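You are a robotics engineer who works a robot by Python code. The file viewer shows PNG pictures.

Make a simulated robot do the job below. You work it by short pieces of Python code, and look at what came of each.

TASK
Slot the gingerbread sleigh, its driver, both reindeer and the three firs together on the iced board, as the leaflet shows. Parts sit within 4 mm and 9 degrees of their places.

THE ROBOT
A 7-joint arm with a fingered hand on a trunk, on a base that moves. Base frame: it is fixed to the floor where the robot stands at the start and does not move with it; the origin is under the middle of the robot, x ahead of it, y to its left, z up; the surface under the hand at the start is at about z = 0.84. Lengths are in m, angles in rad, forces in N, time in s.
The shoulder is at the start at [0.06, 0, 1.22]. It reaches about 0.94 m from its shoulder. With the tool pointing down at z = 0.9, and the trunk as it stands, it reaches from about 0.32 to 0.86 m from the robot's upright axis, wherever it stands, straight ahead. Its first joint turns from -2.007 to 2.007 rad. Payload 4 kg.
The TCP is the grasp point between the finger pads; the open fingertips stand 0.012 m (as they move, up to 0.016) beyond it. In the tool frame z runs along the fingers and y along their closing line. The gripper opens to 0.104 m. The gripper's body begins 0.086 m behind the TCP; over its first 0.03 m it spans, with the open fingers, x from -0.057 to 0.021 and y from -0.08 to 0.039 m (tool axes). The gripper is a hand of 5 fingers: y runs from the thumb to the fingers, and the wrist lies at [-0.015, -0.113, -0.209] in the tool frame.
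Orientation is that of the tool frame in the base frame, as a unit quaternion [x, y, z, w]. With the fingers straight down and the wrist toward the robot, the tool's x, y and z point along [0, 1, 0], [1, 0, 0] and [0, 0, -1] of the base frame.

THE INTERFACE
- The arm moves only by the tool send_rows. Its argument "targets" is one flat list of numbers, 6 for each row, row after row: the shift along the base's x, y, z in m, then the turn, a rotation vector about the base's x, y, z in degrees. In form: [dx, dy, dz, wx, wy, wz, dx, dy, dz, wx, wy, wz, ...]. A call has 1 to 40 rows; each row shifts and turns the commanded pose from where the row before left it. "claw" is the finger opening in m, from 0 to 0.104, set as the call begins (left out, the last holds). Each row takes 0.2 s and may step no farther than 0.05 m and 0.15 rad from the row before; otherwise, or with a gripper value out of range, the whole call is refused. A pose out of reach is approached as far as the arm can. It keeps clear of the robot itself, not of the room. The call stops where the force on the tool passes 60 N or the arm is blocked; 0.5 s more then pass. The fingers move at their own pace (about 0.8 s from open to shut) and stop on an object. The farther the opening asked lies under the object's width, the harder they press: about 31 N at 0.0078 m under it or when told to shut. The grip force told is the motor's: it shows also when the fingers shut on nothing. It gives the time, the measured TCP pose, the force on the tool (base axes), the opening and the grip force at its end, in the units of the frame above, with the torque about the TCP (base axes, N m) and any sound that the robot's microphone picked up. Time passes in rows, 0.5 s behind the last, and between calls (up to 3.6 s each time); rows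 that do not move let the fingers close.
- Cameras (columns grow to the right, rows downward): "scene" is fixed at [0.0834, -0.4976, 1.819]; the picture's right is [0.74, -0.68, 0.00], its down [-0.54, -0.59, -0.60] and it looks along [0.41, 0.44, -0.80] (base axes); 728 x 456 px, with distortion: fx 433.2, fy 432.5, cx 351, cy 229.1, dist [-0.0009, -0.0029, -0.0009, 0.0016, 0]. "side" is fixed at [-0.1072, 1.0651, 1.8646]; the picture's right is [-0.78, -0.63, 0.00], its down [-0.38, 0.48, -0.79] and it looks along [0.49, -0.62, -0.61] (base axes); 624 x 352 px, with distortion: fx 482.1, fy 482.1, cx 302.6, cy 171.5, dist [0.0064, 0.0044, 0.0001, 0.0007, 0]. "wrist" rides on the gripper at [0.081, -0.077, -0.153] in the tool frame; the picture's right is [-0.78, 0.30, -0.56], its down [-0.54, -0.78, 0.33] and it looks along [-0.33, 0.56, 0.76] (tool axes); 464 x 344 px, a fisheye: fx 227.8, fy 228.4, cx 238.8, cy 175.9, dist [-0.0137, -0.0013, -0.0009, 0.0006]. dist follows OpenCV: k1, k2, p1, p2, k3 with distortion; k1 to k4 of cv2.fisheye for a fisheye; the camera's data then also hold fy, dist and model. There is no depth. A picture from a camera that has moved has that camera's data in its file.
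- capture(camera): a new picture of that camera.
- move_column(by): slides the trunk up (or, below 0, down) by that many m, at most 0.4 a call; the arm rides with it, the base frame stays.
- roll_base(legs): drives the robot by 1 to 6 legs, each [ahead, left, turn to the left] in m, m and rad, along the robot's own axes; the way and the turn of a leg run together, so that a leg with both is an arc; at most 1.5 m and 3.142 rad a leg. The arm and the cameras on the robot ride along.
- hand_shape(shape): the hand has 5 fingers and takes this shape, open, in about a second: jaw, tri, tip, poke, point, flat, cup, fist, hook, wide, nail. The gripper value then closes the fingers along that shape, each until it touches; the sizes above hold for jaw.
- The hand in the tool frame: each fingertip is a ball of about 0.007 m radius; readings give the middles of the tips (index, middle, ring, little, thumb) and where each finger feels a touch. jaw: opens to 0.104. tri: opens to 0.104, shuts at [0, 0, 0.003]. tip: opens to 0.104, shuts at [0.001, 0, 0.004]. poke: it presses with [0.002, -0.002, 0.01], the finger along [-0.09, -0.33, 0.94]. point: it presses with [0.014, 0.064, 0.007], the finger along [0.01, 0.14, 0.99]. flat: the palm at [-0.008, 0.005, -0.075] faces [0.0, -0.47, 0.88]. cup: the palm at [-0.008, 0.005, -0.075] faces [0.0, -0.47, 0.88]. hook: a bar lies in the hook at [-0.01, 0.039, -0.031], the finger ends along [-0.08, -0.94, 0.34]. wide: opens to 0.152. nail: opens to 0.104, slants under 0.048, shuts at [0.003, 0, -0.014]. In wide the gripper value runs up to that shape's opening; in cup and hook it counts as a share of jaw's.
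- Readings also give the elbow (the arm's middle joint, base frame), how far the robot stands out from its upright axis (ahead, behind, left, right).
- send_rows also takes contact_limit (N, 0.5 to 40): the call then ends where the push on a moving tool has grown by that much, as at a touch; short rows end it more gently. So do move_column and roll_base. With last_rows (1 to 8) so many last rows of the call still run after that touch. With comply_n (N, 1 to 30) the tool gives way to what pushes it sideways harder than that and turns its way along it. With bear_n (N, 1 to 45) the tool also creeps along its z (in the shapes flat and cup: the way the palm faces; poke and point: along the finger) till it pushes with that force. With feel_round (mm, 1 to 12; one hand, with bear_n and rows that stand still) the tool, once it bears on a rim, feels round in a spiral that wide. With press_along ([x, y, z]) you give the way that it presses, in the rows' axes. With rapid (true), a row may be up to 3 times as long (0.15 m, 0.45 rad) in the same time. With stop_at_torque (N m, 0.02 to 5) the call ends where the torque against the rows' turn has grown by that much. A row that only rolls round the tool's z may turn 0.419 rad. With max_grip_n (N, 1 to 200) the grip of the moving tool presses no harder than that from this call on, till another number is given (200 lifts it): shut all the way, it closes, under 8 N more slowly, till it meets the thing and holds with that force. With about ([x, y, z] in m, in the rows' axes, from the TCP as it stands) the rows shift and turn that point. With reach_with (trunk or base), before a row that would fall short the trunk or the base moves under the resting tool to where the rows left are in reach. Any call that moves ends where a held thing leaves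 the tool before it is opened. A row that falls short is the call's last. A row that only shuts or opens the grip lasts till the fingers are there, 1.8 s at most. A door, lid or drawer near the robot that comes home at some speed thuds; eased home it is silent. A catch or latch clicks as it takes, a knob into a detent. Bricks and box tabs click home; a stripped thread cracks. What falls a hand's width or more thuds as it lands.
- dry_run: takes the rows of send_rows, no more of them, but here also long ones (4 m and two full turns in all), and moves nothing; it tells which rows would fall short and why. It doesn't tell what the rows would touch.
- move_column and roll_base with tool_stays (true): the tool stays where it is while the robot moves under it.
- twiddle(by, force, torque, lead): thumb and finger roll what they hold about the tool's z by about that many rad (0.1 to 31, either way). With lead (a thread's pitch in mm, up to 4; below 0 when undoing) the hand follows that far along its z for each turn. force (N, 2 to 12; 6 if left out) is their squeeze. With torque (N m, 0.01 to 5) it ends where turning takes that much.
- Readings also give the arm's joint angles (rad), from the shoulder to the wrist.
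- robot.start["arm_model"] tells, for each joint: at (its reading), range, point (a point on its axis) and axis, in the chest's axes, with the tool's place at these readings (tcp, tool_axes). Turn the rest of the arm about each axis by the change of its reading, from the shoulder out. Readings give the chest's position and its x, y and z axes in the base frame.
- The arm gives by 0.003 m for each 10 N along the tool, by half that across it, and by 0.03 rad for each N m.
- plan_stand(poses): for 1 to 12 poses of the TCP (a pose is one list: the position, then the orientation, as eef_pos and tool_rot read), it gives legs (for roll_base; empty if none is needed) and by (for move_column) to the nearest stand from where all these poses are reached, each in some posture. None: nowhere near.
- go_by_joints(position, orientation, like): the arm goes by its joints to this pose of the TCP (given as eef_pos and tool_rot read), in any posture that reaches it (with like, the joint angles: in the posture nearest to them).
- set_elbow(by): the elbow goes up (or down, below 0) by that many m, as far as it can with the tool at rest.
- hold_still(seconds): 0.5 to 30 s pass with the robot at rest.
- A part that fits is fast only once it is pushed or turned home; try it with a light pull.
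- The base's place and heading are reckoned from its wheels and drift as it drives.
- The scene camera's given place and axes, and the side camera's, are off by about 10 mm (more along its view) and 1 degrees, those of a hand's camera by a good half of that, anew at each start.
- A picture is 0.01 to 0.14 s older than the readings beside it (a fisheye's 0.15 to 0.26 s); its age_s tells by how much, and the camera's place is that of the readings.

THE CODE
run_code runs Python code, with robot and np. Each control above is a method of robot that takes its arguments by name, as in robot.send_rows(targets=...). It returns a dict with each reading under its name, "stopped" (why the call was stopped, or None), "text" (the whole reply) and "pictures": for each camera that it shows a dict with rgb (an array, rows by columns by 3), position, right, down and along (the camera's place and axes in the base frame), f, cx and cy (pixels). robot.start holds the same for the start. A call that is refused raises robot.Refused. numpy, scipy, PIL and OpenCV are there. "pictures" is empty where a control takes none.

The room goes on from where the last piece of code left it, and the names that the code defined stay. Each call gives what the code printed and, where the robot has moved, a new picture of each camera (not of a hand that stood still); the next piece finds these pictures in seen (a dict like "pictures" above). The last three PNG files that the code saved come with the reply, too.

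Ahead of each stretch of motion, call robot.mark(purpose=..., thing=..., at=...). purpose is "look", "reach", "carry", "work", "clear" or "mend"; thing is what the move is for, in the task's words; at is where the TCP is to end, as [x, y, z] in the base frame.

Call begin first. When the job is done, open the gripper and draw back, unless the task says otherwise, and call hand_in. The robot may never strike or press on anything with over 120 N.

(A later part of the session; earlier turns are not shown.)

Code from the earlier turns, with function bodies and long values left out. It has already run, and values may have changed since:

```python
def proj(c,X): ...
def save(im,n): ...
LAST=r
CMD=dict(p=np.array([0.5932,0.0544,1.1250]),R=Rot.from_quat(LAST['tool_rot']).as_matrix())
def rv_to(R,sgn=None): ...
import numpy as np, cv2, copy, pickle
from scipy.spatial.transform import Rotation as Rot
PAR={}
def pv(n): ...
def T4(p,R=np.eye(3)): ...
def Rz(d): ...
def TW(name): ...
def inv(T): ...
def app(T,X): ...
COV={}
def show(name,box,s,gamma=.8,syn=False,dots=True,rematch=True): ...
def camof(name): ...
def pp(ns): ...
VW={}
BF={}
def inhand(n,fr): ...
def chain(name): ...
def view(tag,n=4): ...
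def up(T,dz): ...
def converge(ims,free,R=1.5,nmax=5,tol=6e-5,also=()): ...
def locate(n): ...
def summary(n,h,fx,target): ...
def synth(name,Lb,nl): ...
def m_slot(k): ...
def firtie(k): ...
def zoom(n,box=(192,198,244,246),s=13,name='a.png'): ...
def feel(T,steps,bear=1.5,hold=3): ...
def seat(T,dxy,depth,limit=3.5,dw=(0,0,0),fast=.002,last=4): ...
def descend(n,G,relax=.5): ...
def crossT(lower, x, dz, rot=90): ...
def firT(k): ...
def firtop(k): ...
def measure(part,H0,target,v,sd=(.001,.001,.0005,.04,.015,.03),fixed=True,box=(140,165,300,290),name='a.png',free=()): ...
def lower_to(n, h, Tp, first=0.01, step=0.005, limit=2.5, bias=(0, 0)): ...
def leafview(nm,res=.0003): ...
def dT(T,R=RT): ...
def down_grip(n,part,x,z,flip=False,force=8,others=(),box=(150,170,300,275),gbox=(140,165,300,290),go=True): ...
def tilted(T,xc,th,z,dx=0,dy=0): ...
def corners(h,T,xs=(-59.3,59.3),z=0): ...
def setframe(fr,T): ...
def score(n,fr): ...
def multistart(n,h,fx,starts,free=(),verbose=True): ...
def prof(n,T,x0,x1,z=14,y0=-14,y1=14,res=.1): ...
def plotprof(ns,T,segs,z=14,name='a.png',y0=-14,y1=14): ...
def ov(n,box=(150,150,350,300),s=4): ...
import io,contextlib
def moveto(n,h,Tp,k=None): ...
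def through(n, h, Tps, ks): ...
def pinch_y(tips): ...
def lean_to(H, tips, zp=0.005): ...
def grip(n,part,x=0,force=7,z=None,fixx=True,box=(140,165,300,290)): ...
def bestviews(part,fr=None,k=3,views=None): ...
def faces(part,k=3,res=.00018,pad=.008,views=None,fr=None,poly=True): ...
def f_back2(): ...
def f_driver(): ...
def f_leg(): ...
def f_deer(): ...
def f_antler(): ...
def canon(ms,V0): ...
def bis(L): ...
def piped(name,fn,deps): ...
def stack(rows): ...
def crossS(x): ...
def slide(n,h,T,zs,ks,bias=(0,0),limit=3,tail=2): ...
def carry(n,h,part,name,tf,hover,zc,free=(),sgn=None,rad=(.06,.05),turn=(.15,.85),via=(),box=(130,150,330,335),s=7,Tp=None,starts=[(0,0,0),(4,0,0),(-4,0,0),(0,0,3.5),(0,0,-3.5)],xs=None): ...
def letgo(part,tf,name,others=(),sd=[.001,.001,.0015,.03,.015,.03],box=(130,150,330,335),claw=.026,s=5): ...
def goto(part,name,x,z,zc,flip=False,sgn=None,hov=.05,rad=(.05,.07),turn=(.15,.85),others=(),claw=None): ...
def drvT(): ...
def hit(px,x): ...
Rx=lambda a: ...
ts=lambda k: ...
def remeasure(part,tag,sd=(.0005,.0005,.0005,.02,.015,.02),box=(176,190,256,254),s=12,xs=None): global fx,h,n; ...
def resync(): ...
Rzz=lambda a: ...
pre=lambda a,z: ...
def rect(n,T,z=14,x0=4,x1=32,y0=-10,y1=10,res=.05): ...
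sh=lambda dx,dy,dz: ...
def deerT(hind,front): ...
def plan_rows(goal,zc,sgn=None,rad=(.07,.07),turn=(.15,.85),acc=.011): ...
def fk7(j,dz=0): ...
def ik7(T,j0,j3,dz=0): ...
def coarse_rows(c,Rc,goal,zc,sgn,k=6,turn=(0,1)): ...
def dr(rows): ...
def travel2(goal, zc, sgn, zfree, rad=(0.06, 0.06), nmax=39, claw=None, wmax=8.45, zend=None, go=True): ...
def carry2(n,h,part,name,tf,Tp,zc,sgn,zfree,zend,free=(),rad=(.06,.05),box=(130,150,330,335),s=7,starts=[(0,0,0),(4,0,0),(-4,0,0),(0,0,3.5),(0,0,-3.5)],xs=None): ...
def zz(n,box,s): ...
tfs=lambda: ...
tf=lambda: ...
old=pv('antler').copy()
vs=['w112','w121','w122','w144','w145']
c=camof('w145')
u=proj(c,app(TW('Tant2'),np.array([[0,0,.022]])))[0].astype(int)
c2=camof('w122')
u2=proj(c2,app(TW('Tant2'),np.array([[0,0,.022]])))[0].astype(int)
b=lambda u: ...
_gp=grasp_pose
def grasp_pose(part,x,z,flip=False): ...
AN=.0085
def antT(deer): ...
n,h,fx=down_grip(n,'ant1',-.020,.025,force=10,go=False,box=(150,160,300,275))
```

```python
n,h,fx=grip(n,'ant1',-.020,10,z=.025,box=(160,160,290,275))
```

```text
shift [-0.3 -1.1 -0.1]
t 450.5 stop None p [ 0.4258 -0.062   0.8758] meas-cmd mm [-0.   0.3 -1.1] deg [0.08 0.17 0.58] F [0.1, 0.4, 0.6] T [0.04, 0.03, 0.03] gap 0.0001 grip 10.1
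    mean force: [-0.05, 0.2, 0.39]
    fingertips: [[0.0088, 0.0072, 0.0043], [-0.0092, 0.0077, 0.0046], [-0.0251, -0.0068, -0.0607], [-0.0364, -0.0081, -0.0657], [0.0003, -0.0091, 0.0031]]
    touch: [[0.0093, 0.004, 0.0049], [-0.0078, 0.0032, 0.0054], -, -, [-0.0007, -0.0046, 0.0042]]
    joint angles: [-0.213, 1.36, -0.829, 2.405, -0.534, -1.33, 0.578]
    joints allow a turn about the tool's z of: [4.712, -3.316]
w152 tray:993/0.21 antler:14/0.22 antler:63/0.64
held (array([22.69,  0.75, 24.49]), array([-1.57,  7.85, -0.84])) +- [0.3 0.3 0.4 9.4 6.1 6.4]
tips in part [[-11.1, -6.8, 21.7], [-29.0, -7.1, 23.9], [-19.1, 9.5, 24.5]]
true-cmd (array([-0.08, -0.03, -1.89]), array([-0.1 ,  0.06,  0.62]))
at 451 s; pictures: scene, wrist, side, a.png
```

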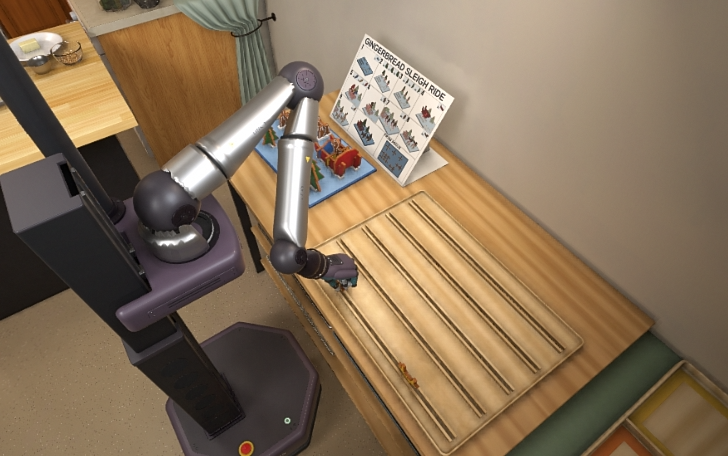

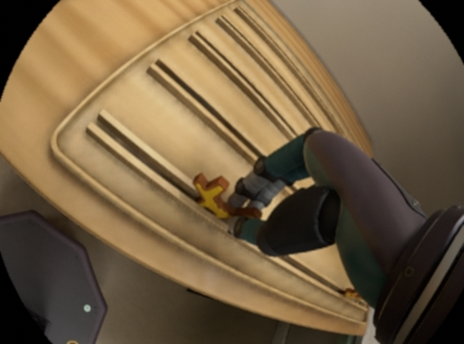

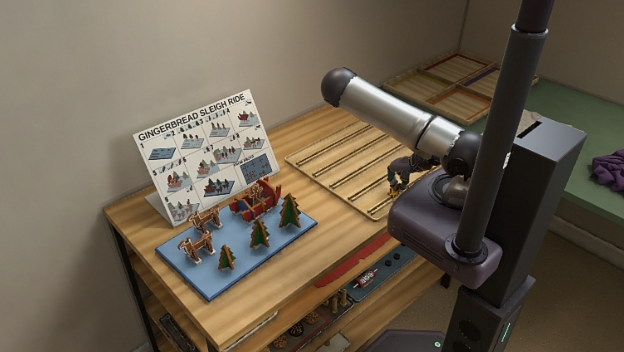

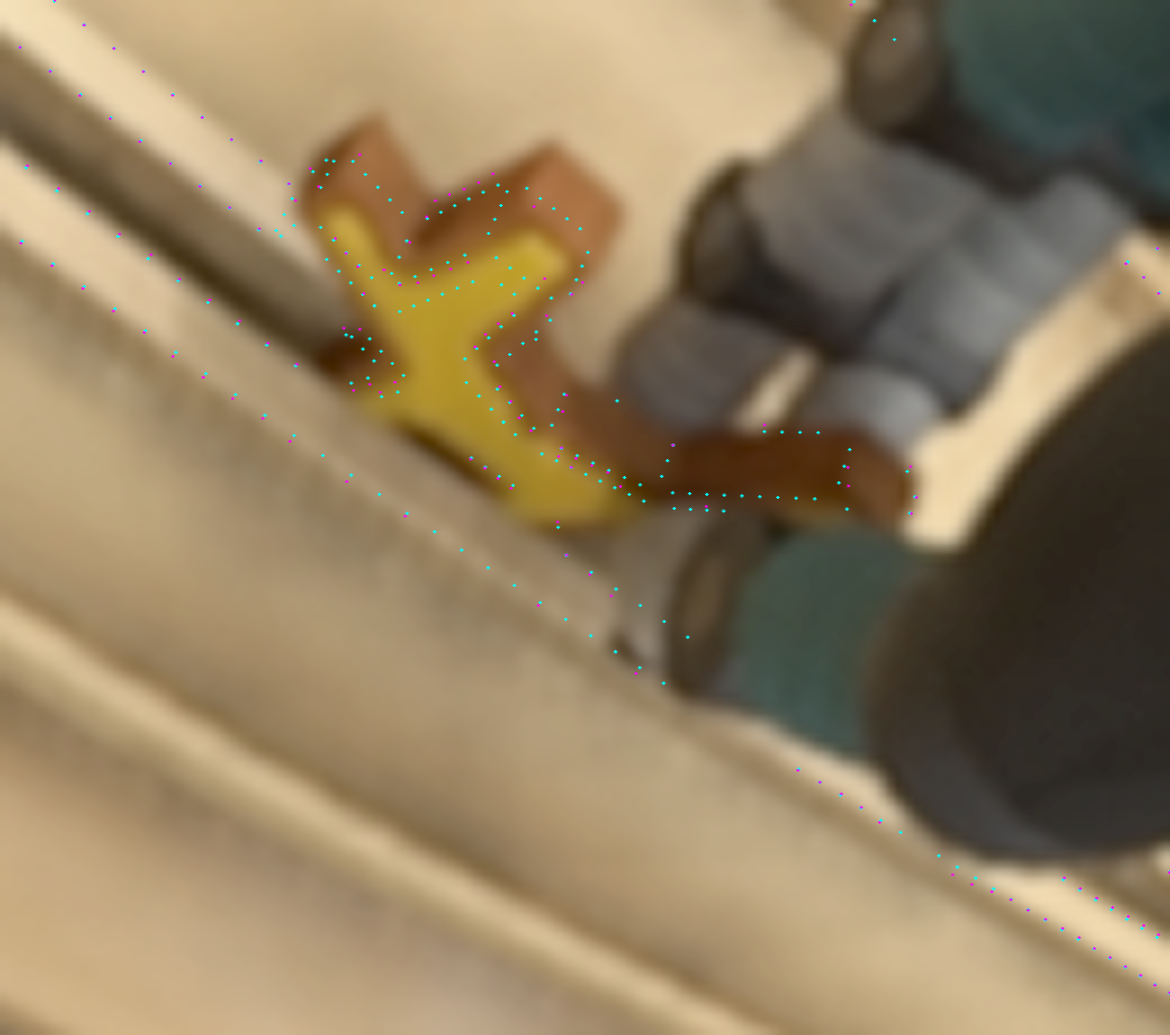

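```python
key=chain(h)[-1];PAR[key]['sd'][:]=[.0015,.0015,.0015,.12,.08,.12]
def ms2(n,h,fx,starts,free=()):
    so=io.StringIO()
    with contextlib.redirect_stdout(so): multistart(n,h,fx,starts,free=free)
    L=sorted(so.getvalue().strip().split('\n'),key=lambda s:-float(s.split(') ')[1].split()[0]));print('\n'.join(L[:5]))
grid=[(a,b,c) for a in (0,4,8) for b in (-3,0,3) for c in (0,4)]
ms2(n,h,fx,grid);summary(n,h,fx,None);print(dT(inv(TW('Tant1'))@TW(h),np.eye(3)));save(show(n,(160,160,290,275),9,gamma=.7,rematch=False),'a.png')
```

```text
(8, 0, 4) 107.7 (array([23.94, -0.61, 23.67]), array([ 3.5 , 10.68,  2.18]))
(0, -3, 4) 107.6 (array([23.88, -0.62, 23.55]), array([ 3.47, 10.51,  2.22]))
(4, 3, 4) 107.5 (array([24.05, -0.58, 23.58]), array([ 3.35, 10.84,  2.27]))
(0, 3, 4) 107.2 (array([24.02, -0.56, 23.71]), array([ 3.46, 10.84,  2.27]))
(8, 3, 0) 107.2 (array([24.03, -0.63, 23.66]), array([ 3.58, 10.85,  2.16]))
w152 tray:989/0.21 antler:14/0.23 antler:128/0.27
held (array([23.98, -0.62, 23.68]), array([ 3.53, 10.76,  2.3 ])) +- [0.3 0.2 0.4 5.5 3.9 4.5]
tips in part [[-11.0, -7.1, 22.3], [-28.7, -8.2, 25.4], [-19.8, 9.0, 24.1]]
true-cmd (array([-0.04, -0.01, -1.94]), array([-0.1 ,  0.05,  0.62]))
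(array([ 0.19, -0.32, -0.1 ]), array([ 3.14, -2.52, -2.34]))
at 451 s; pictures: a.png
```

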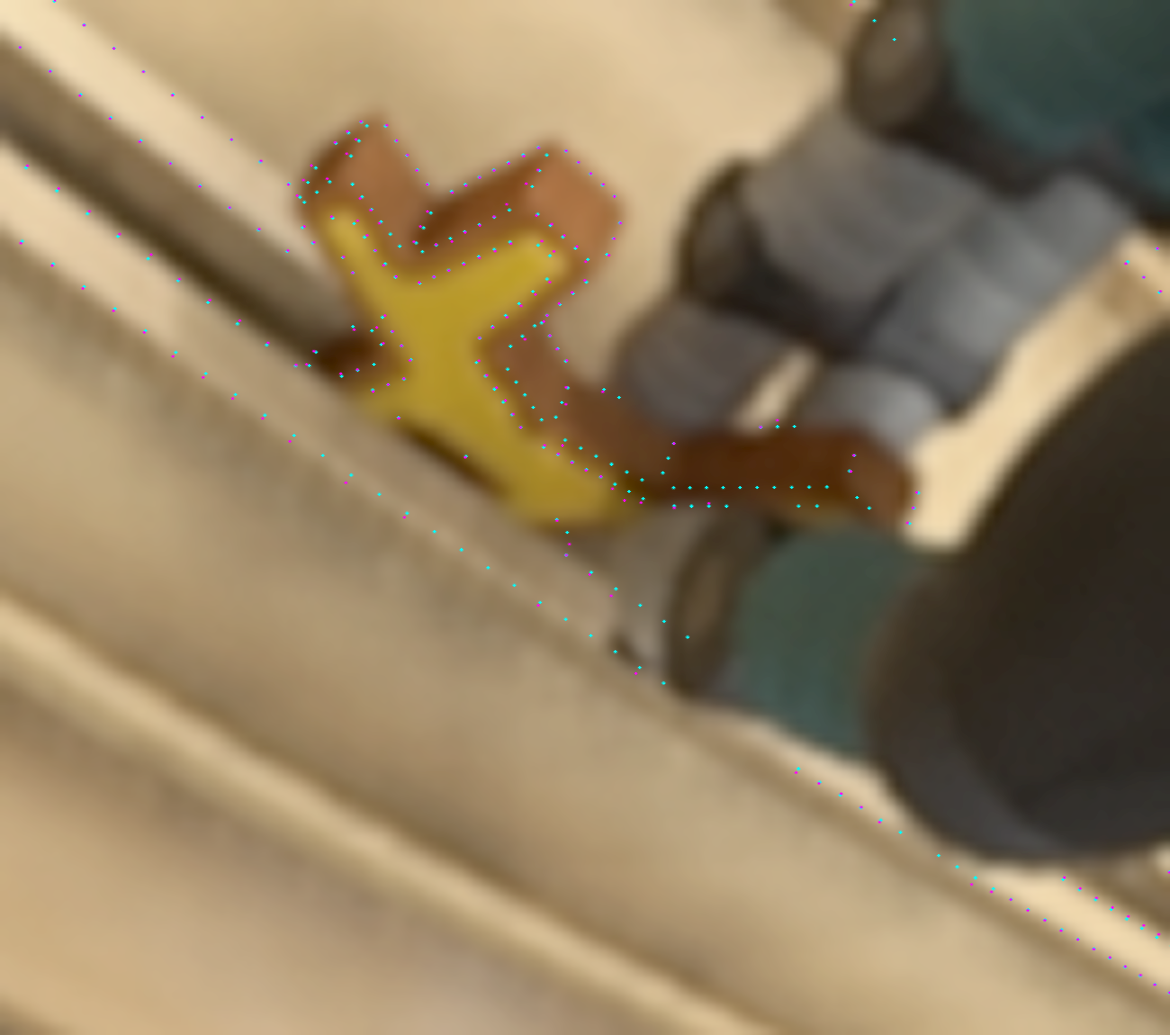

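```python
tf=lambda:antT('deerA');XS=(-4.4,4.4)
n,h,fx=carry(n,h,'ant1','first antlers',tf,.030,1.04,sgn=+1,rad=(.07,.05),free=['deerA'],xs=XS,box=(140,150,300,300),s=8,starts=[(0,0,0),(4,0,0),(-4,0,0),(0,0,3.5),(0,0,-3.5),(0,3,0),(0,-3,0),(4,0,3.5),(4,0,-3.5)])
```

```text
[0.8046 0.4746 0.9846] [-0.4 -4.8 96.7]
rows 25
t 456.5 stop None p [0.8063 0.4752 0.9827] meas-cmd mm [ 0.4 -0.1 -2.4] deg [-0.08  0.38  0.45] F [-0.4, -0.3, -1.1] T [0.03, -0.01, -0.02] gap 0.0001 grip 10.1
    mean force: [-0.45, -0.32, -0.18]
    fingertips: [[0.0081, 0.0078, 0.0042], [-0.0092, 0.0077, 0.0046], [-0.0255, -0.0054, -0.0647], [-0.0377, -0.0048, -0.0708], [0.0003, -0.0091, 0.0031]]
    touch: [[0.0078, 0.0041, 0.0038], [-0.0075, 0.0029, 0.0044], -, -, [-0.0009, -0.0038, 0.0043]]
    joint angles: [-0.836, 1.363, -0.941, 0.873, -1.389, -1.173, 1.25]
    joints allow a turn about the tool's z of: [1.222, -0.524]
(0, 0, 0) 114.3 (array([23.07, -0.78, 23.34]), array([ 3.64, 10.14,  2.23]))
(4, 0, 0) 116.1 (array([23.11, -0.73, 23.36]), array([ 3.62, 10.17,  2.11]))
(-4, 0, 0) 114.5 (array([23.09, -0.8 , 23.25]), array([ 3.59, 10.06,  2.25]))
(0, 0, 3.5) 115.3 (array([23.08, -0.8 , 23.33]), array([ 3.7 , 10.12,  2.18]))
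(0, 0, -3.5) 109.4 (array([23.05, -0.73, 23.29]), array([3.33, 9.98, 2.25]))
(0, 3, 0) 113.6 (array([23.01, -0.68, 23.4 ]), array([ 3.49, 10.04,  2.29]))
(0, -3, 0) 113.2 (array([23.09, -0.76, 23.24]), array([ 3.57, 10.08,  2.16]))
(4, 0, 3.5) 114.0 (array([23.05, -0.74, 23.35]), array([ 3.62, 10.11,  2.21]))
(4, 0, -3.5) 113.5 (array([23.09, -0.79, 23.26]), array([ 3.59, 10.07,  2.21]))
w153 board:148/0.18 leaf:79/0.29 s_firM:8/0.78 s_firS:16/0.70 s_slN:11/0.40 s_slF:8/0.96 s_dAh:38/0.45 s_dAf:37/0.42 s_dBh:51/0.22 s_dBf:39/0.25 firMlo:14/0.33 firSlo:73/0.61 firMup:33/0.22 firSup:112/0.51 sleigh:46/0.71 sleigh:56/0.43 dash:143/0.25 driver:3/0.66 leg:41/0.43 leg:52/0.38 leg:79/0.38 leg:68/0.49 deer:215/0.24 deer:87/1.07 antler:139/0.26
w153scene antler:18/0.10
w153side antler:11/0.38
held (array([23.  , -0.68, 23.48]), array([ 3.66, 10.12,  2.19])) +- [0.2 0.2 0.3 4.9 3.2 3.9]
tips in part [[-10.9, -7.7, 22.1], [-28.0, -8.1, 24.7], [-19.1, 9.0, 23.5]]
PART IN TARGET (array([-3.43, -1.14, 30.73]), array([0.08, 0.61, 0.95]))
true-cmd (array([ 1.73, -0.68, -0.81]), array([0.08, 0.06, 0.49]))
BdeerA [ 0.5  0.2 -0.5  4.8 -0.2 -0.5] +- [0.1 0.1 0.2 2.9 4.5 2.1]
corners in target [[-7.83, -1.21, 30.78], [0.97, -1.06, 30.68]]
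at 457 s; pictures: scene, wrist, side, a.png
```

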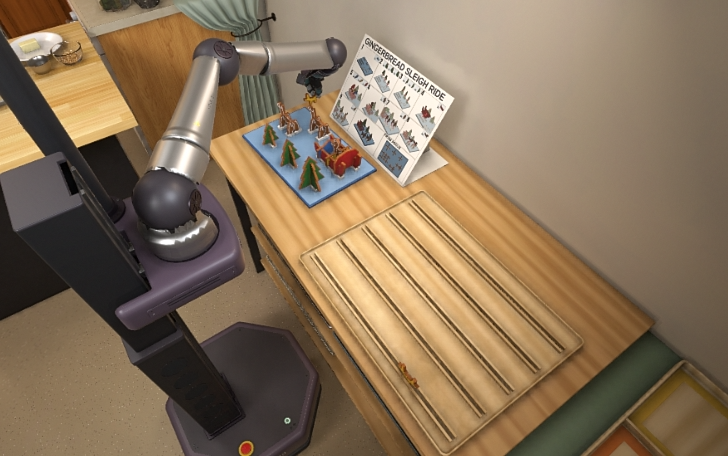

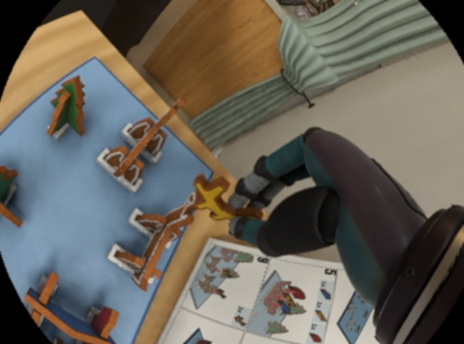

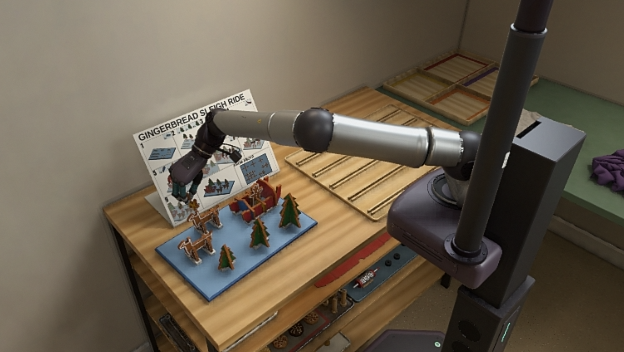

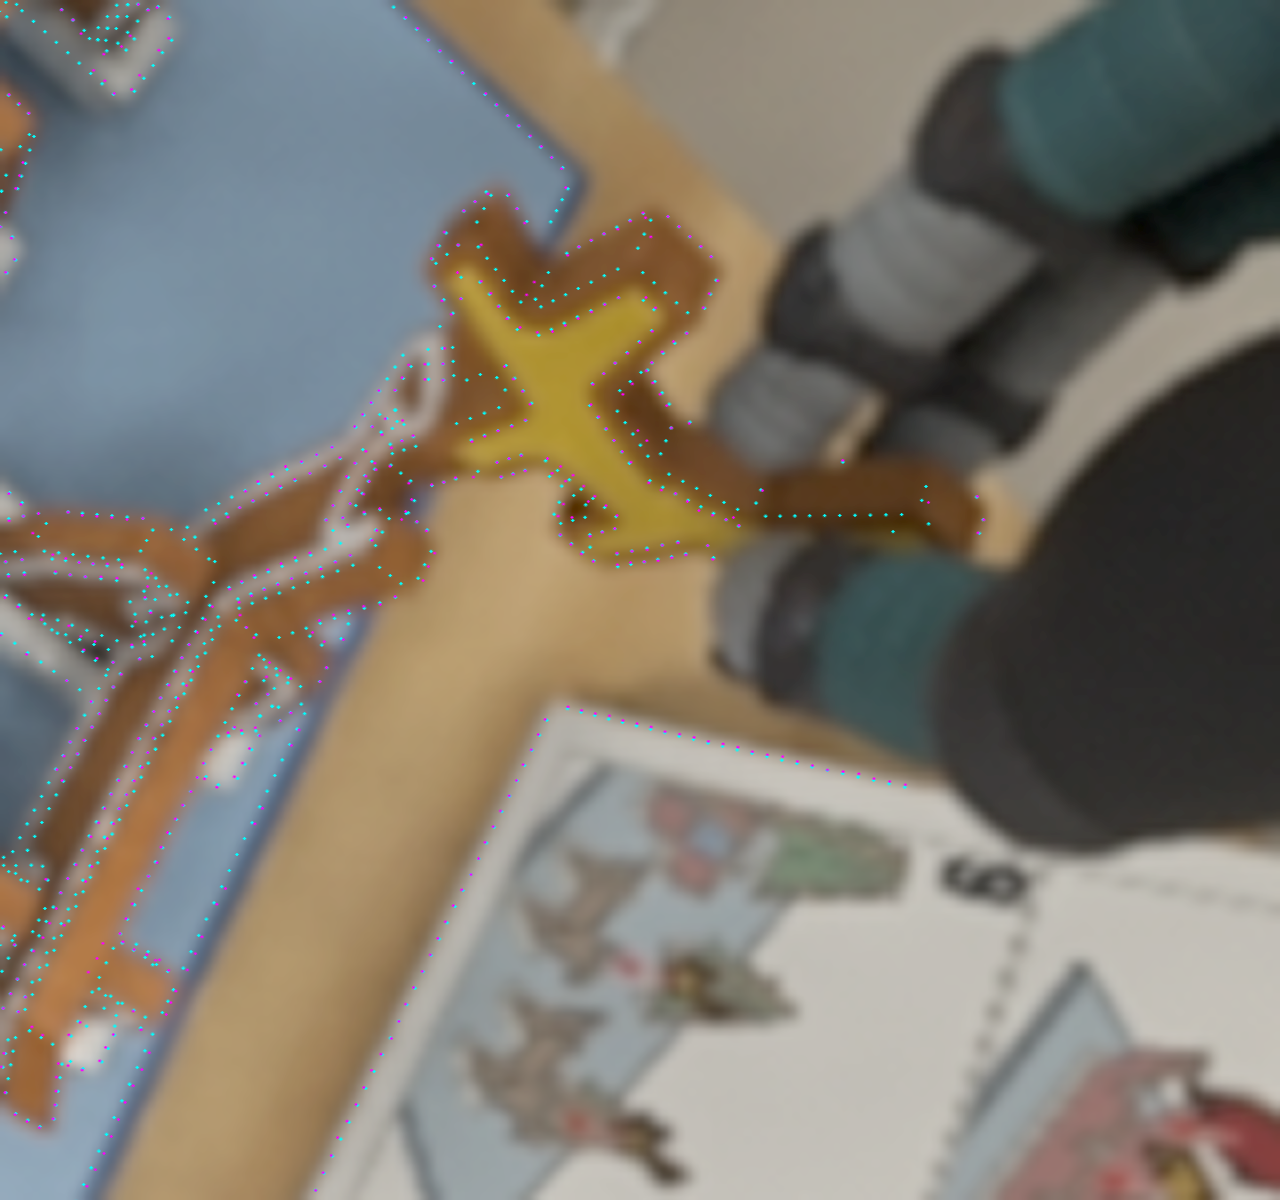

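```python
T=tf();lower_to(n,h,up(T,.0135),first=.009,bias=(-.5,-.2),limit=2)
if LAST['stopped']: resync()
H=inhand(n,h);n,h,fx=measure('ant1',H,tf,view('ant1 low'),sd=(.0007,.0007,.0006,.03,.03,.04),free=['deerA'],box=(160,160,280,275));corners(h,tf(),XS,z=8.5)
```

```text
move [ -2.61  -1.03 -17.44] [ 0.14  0.6  -0.95]
t 457.9 stop None p [0.8039 0.4747 0.9681] meas-cmd mm [0.6 0.5 0.5] deg [0.11 0.26 0.52] F [0.0, -0.4, 0.1] T [-0.01, 0.01, 0.02] gap 0.0001 grip 9.5
    mean force: [0.16, -0.03, -0.16]
    fingertips: [[0.0081, 0.0078, 0.0042], [-0.0092, 0.0077, 0.0046], [-0.0255, -0.0054, -0.0647], [-0.0377, -0.0048, -0.0708], [0.0003, -0.0091, 0.0031]]
    touch: [[0.0079, 0.0032, 0.0031], [-0.0083, 0.0038, 0.0053], -, -, [-0.0011, -0.0031, 0.0044]]
    joint angles: [-0.84, 1.381, -0.923, 0.89, -1.372, -1.152, 1.236]
    joints allow a turn about the tool's z of: [1.222, -0.524]
w154 board:168/0.15 leaf:59/0.18 s_firM:7/0.59 s_firS:15/0.49 s_slN:14/1.36 s_slF:11/0.74 s_dAh:38/0.46 s_dAf:39/0.26 s_dBh:58/0.23 s_dBf:42/0.23 firMlo:17/0.24 firSlo:90/0.55 firMup:33/0.23 firSup:115/0.53 sleigh:45/0.54 sleigh:40/0.17 dash:96/0.24 leg:44/0.78 leg:58/0.45 leg:88/0.51 leg:84/0.42 deer:230/0.21 deer:107/1.32 antler:124/0.25
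w154scene antler:15/0.20
w154side antler:10/0.28
held (array([23.07, -0.74, 23.42]), array([ 3.78, 10.18,  1.95])) +- [0.2 0.2 0.3 5.1 3.3 3.8]
tips in part [[-11.0, -7.6, 22.1], [-28.1, -8.0, 24.7], [-19.2, 9.1, 23.5]]
PART IN TARGET (array([ 0.56, -0.99, 14.8 ]), array([-0.12,  0.15,  0.33]))
true-cmd (array([0.81, 0.42, 0.5 ]), array([0.14, 0.  , 0.57]))
BdeerA [ 0.5  0.1 -0.3  2.2 -3.7 -0.9] +- [0.1 0.1 0.2 2.6 4.  2.1]
corners in target [[-3.82, -0.99, 23.32], [4.98, -0.94, 23.29]]
at 458 s; pictures: scene, wrist, side, a.png
```

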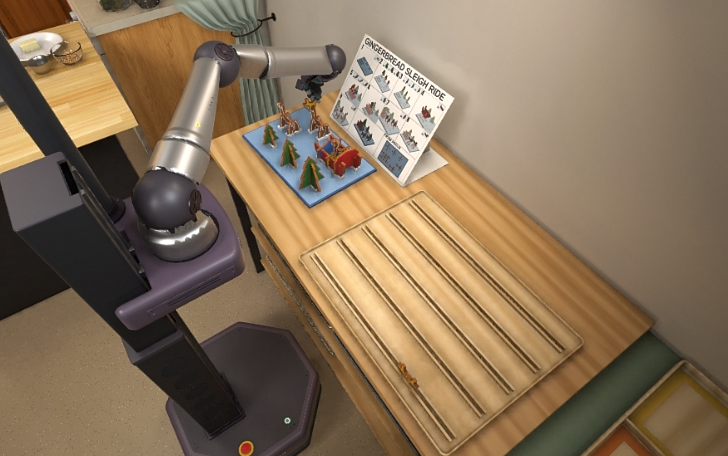

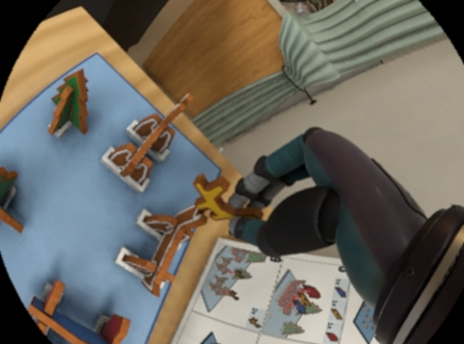

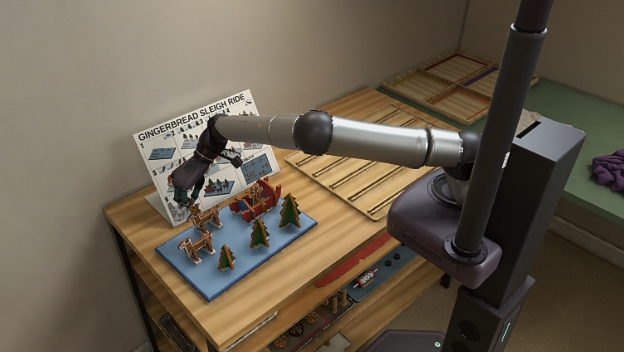

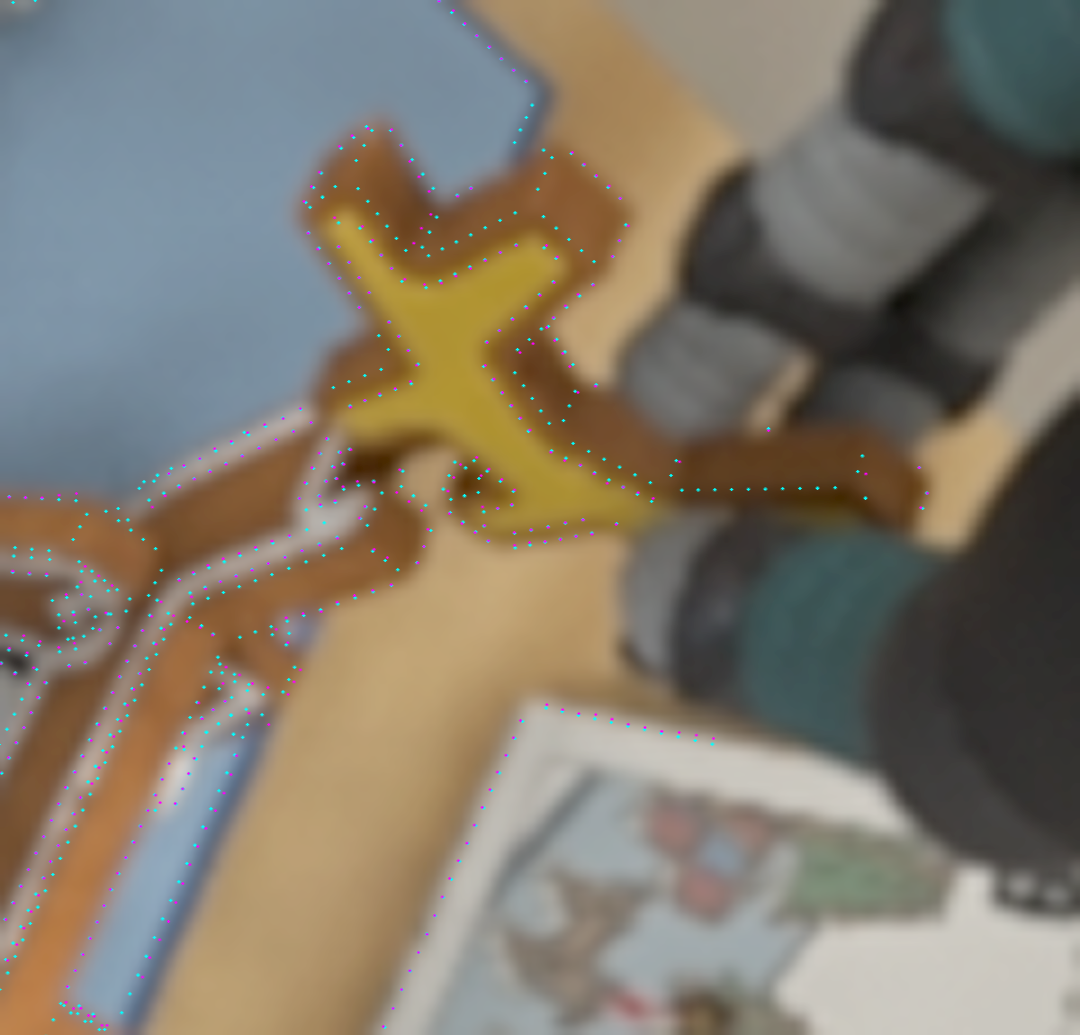

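```python
keep={k:pv(k).copy() for k in ('deer','antler','leg')}
vs=['w138','w139','w142','w146','w147','w149','w153','w154']
converge(vs,['deer','antler'],nmax=3)
for k in ('deer','antler'): print(k,(keep[k]*1e3).round(1),'\n ',(pv(k)*1e3).round(1),'\n +-',(COV[k]*1e3).round(1))
save(np.vstack([zz('w147',(184,158,250,206),13),zz('w153',(184,186,250,234),13)]),'a.png')
```

```text
deer [ 11.7  39.7  46.   34.6  36.3  27.8 -20.7 -24.3  58.3 -36.1  48.3 -48.1 -61.8  48.  -61.2  40.7 -46.6  37.4 -41.2] 
  [ 11.5  39.8  46.3  34.3  37.1  27.9 -20.7 -24.5  58.1 -36.2  48.3 -47.9 -61.6  48.4 -61.7  40.9 -46.8  37.3 -41. ] 
 +- [0.1 0.1 0.1 0.4 0.2 0.  0.1 0.1 0.  0.  0.  0.1 0.1 0.1 0.1 0.1 0.1 0.1 0.1]
antler [ 8.5 13.1 13.5 15.4 31.2 23.1 32.7 32.1 22.7 29.  23.6 44.5 15.2 44.5 10.1 26.6 22.6] 
  [ 9.3 12.6 13.8 15.3 31.4 23.2 32.4 32.2 22.8 29.  23.5 44.6 15.2 44.5 10.1 26.7 22.3] 
 +- [0.2 0.2 0.2 0.2 0.2 0.2 0.2 0.3 0.1 0.2 0.1 0.2 0.1 0.2 0.1 0.2 0.2]
at 458 s; pictures: a.png
```

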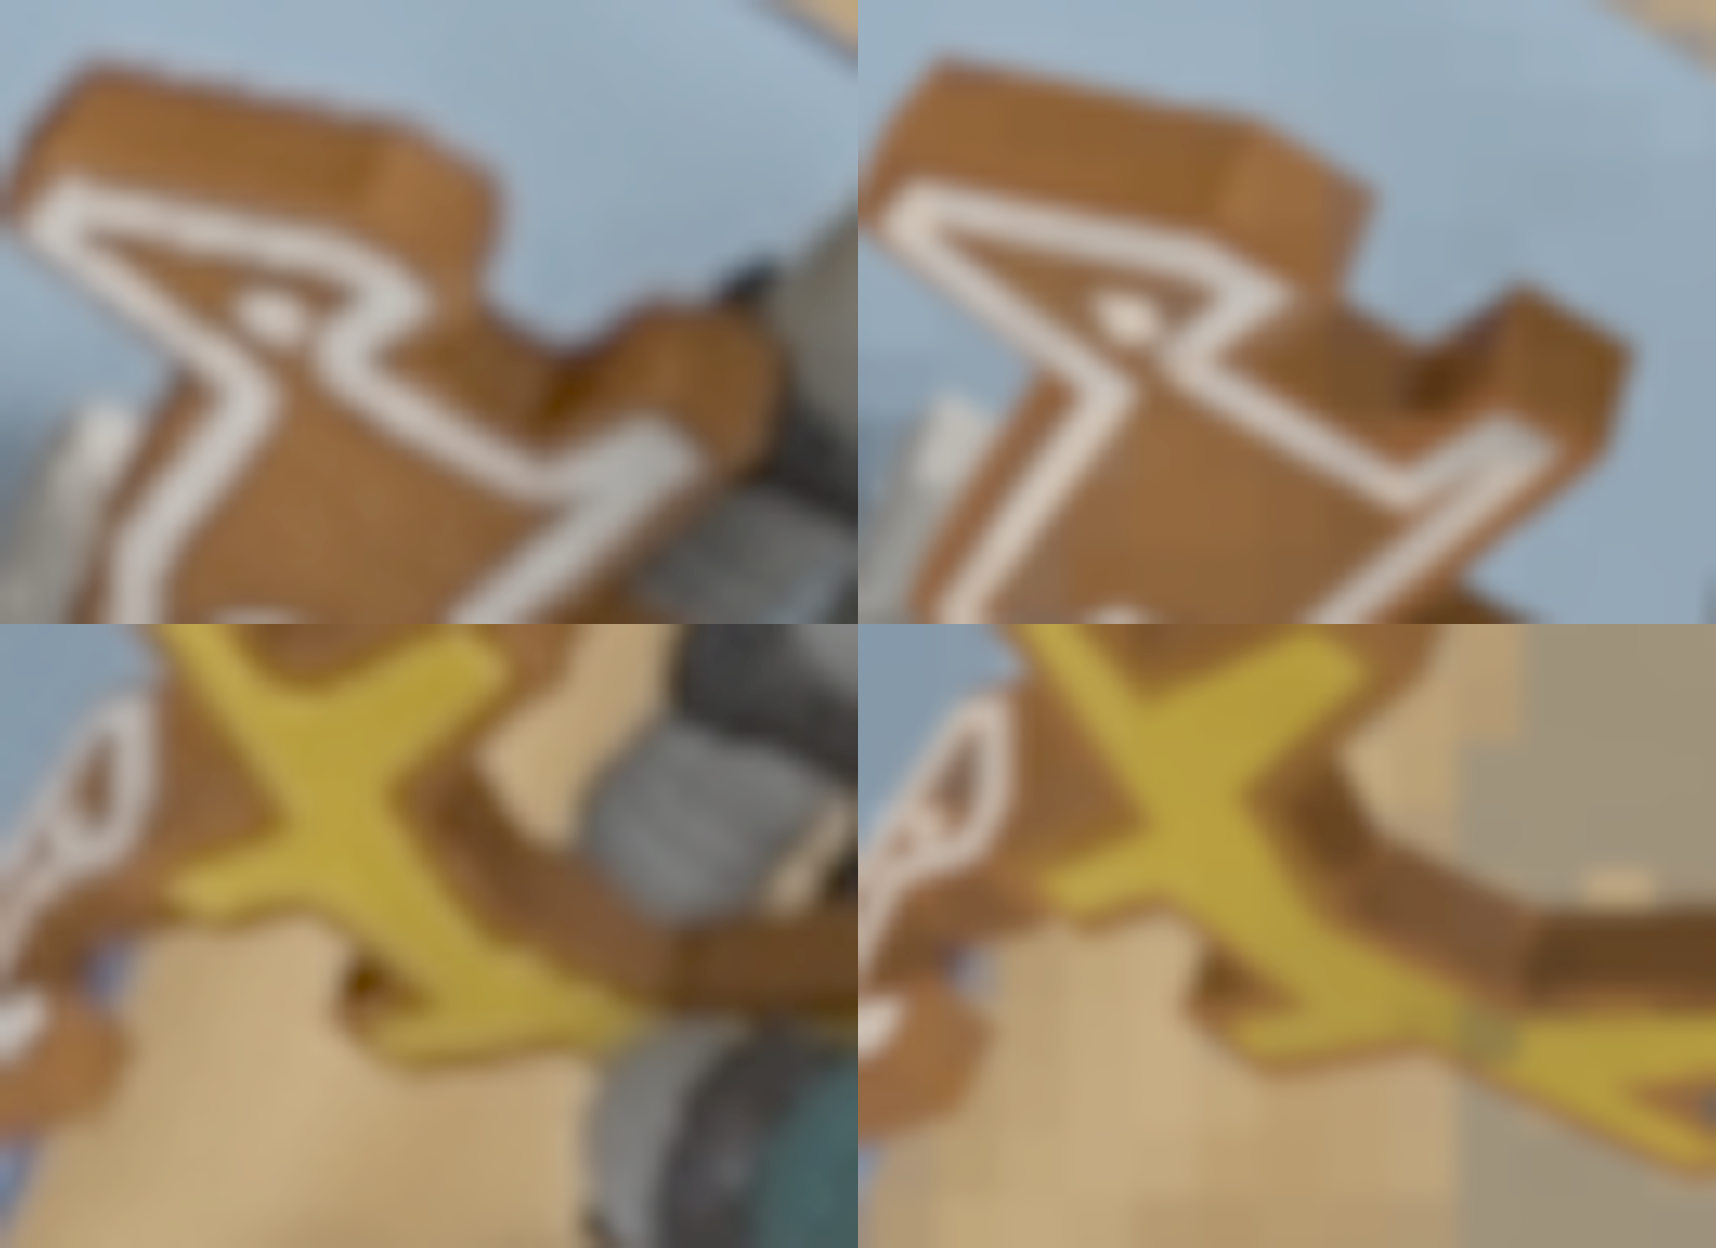

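```python
PAR['deer']['v'][:]=keep['deer']
T=tf();slide(n,h,T,[12.5,6,1],[1,2,2],bias=(.1,-.1),limit=1.8)
if LAST['stopped']: resync()
H=inhand(n,h);n,h,fx=measure('ant1',H,tf,view('ant1 in'),sd=(.0007,.0007,.0006,.03,.03,.04),free=['deerA'],box=(160,160,280,275));corners(h,tf(),XS,z=8.5)
```

```text
leg [ 0.44 -0.99 -2.35] [-0.1   0.15 -0.33]
  leg [ 0.01 -0.02 -6.5 ] [0. 0. 0.]
  leg [ 0.01 -0.02 -5.  ] [0. 0. 0.]
t 459.5 stop None p [0.8045 0.4714 0.9536] meas-cmd mm [ 0.7 -1.8 -0.2] deg [0.03 0.12 0.37] F [0.3, -0.4, 0.1] T [0.04, 0.0, -0.01] gap 0.0001 grip 10.1
    mean force: [0.28, 0.3, -0.05]
    fingertips: [[0.0081, 0.0078, 0.0042], [-0.0094, 0.0069, 0.0048], [-0.0255, -0.0054, -0.0647], [-0.0377, -0.0048, -0.0708], [-0.0002, -0.0085, 0.0036]]
    touch: [[0.0095, 0.0041, 0.0033], [-0.008, 0.0031, 0.0049], -, -, [-0.0001, -0.0042, 0.0041]]
    joint angles: [-0.833, 1.401, -0.915, 0.885, -1.361, -1.134, 1.227]
    joints allow a turn about the tool's z of: [1.222, -0.524]
w155 board:156/0.31 leaf:50/0.16 s_firM:7/0.77 s_firS:17/0.51 s_slN:13/1.11 s_slF:9/0.29 s_dAh:39/0.70 s_dAf:40/0.42 s_dBh:57/0.21 s_dBf:42/0.24 firMlo:14/0.53 firSlo:88/0.55 firMup:27/0.34 firSup:125/0.62 sleigh:55/0.59 sleigh:44/0.25 dash:71/0.19 leg:46/0.71 leg:66/0.63 leg:101/0.52 leg:86/0.54 deer:223/0.28 deer:116/1.23 antler:111/0.16
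w155scene antler:8/0.23
w155side antler:4/0.45
held (array([23.3 , -0.21, 23.47]), array([ 2.59, 10.12,  2.82])) +- [0.2 0.2 0.3 5.3 3.7 3.8]
tips in part [[-11.2, -7.7, 22.0], [-28.5, -7.6, 24.4], [-20.1, 8.2, 23.4]]
PART IN TARGET (array([-0.57, -0.07,  0.94]), array([-1.16,  0.02, -0.99]))
true-cmd (array([ 1.38, -0.5 ,  0.79]), array([ 0.27, -0.12,  0.48]))
BdeerA [ 0.6  0.1 -0.2  4.3  0.3  1.6] +- [0.1 0.1 0.2 2.6 3.8 2.2]
corners in target [[-4.97, 0.18, 9.44], [3.83, 0.03, 9.44]]
at 460 s; pictures: scene, wrist, side, a.png
```

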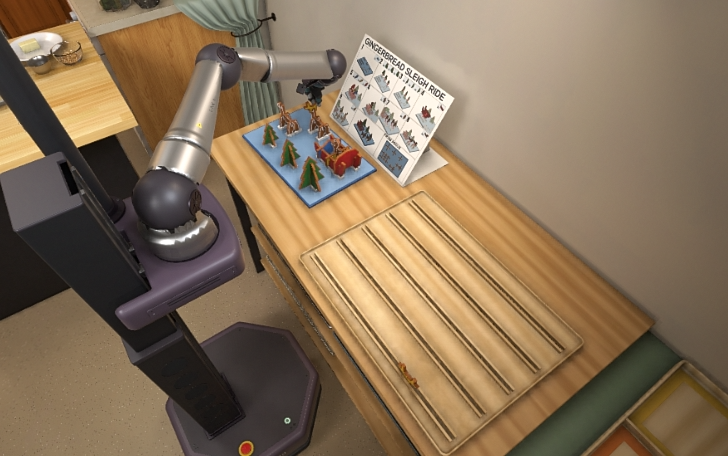

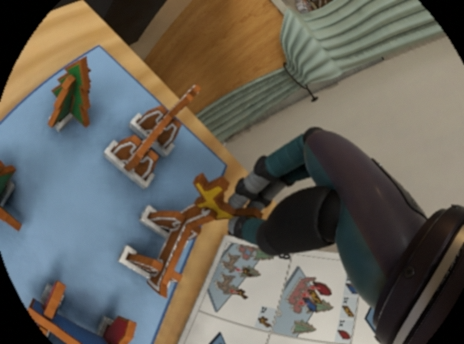

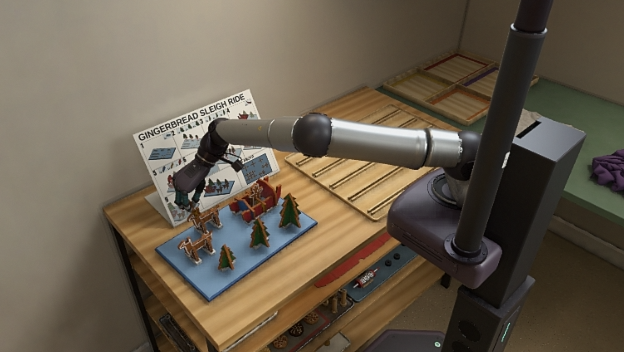

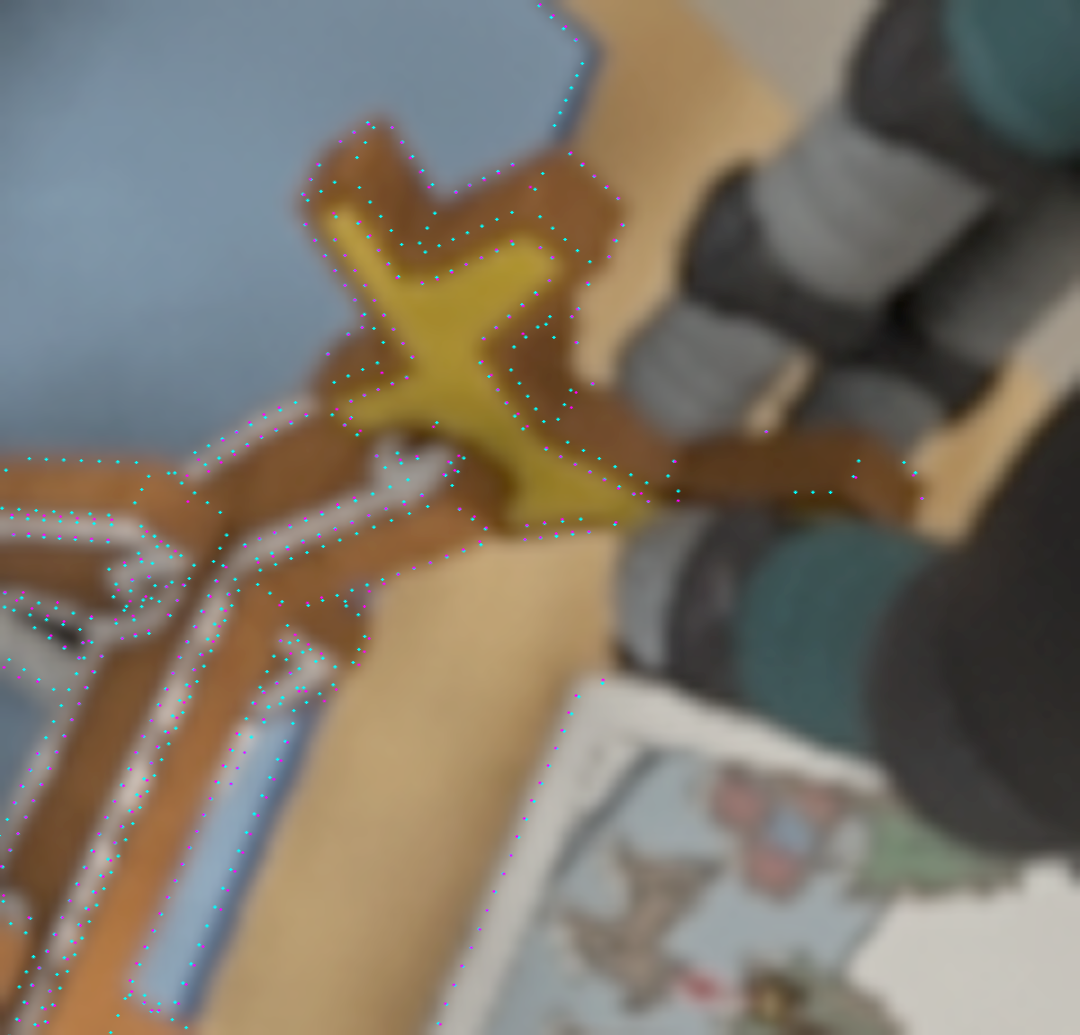

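```python
T=tf();slide(n,h,T,[-.5],[1],bias=(-.3,0),limit=1.5,tail=1)
if LAST['stopped']: resync()
tfs=lambda:up(antT('deerA'),-.0015)
n,p,w=letgo('ant1',tfs,'first antlers',claw=.02,box=(150,155,290,300),s=9,others=['deerA'],sd=[.0015,.0015,.002,.06,.06,.08])
print(dT(TW('BdeerA'),np.eye(3)))
```

```text
leg [-0.18  0.83 -1.44] [-1.16  0.12  0.99]
t 460.2 stop None p [0.804  0.4716 0.9514] meas-cmd mm [ 0.4 -2.4 -0.9] deg [-0.17  0.14  0.41] F [-0.2, -0.3, -0.1] T [0.0, 0.0, 0.02] gap 0.0001 grip 10.2
    fingertips: [[0.0081, 0.0078, 0.0042], [-0.0094, 0.0069, 0.0048], [-0.0255, -0.0054, -0.0647], [-0.0377, -0.0048, -0.0708], [-0.0002, -0.0085, 0.0036]]
    touch: [[0.0091, 0.0042, 0.0044], [-0.0077, 0.003, 0.0059], -, -, [0.0004, -0.0038, 0.0044]]
    joint angles: [-0.833, 1.41, -0.929, 0.86, -1.386, -1.143, 1.243]
    joints allow a turn about the tool's z of: [1.222, -0.524]
t 462.0 stop None p [0.8037 0.4719 0.9514] meas-cmd mm [ 0.1 -2.1 -0.9] deg [-0.17  0.14  0.41] F [0.0, 0.0, 0.5] T [-0.02, -0.03, 0.02] gap 0.0197 grip 0.1
    mean force: [0.0, 0.0, -0.05]
    fingertips: [[0.0086, 0.0174, 0.004], [-0.0089, 0.0169, 0.0041], [-0.0248, -0.0073, -0.0563], [-0.0357, -0.0094, -0.0623], [0.0004, -0.0176, 0.0026]]
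    joint angles: [-0.833, 1.41, -0.927, 0.86, -1.386, -1.143, 1.244]
    joints allow a turn about the tool's z of: [1.222, -0.524]
RELEASED ant1 [-0.56 -0.06 -0.97] [ 0.15 -0.23 -0.56] score 152.2
(array([782.79, 438.53, 884.93]), array([  0.25,  -0.09, -95.34]))
at 462 s; pictures: scene, wrist, side, a.png
```

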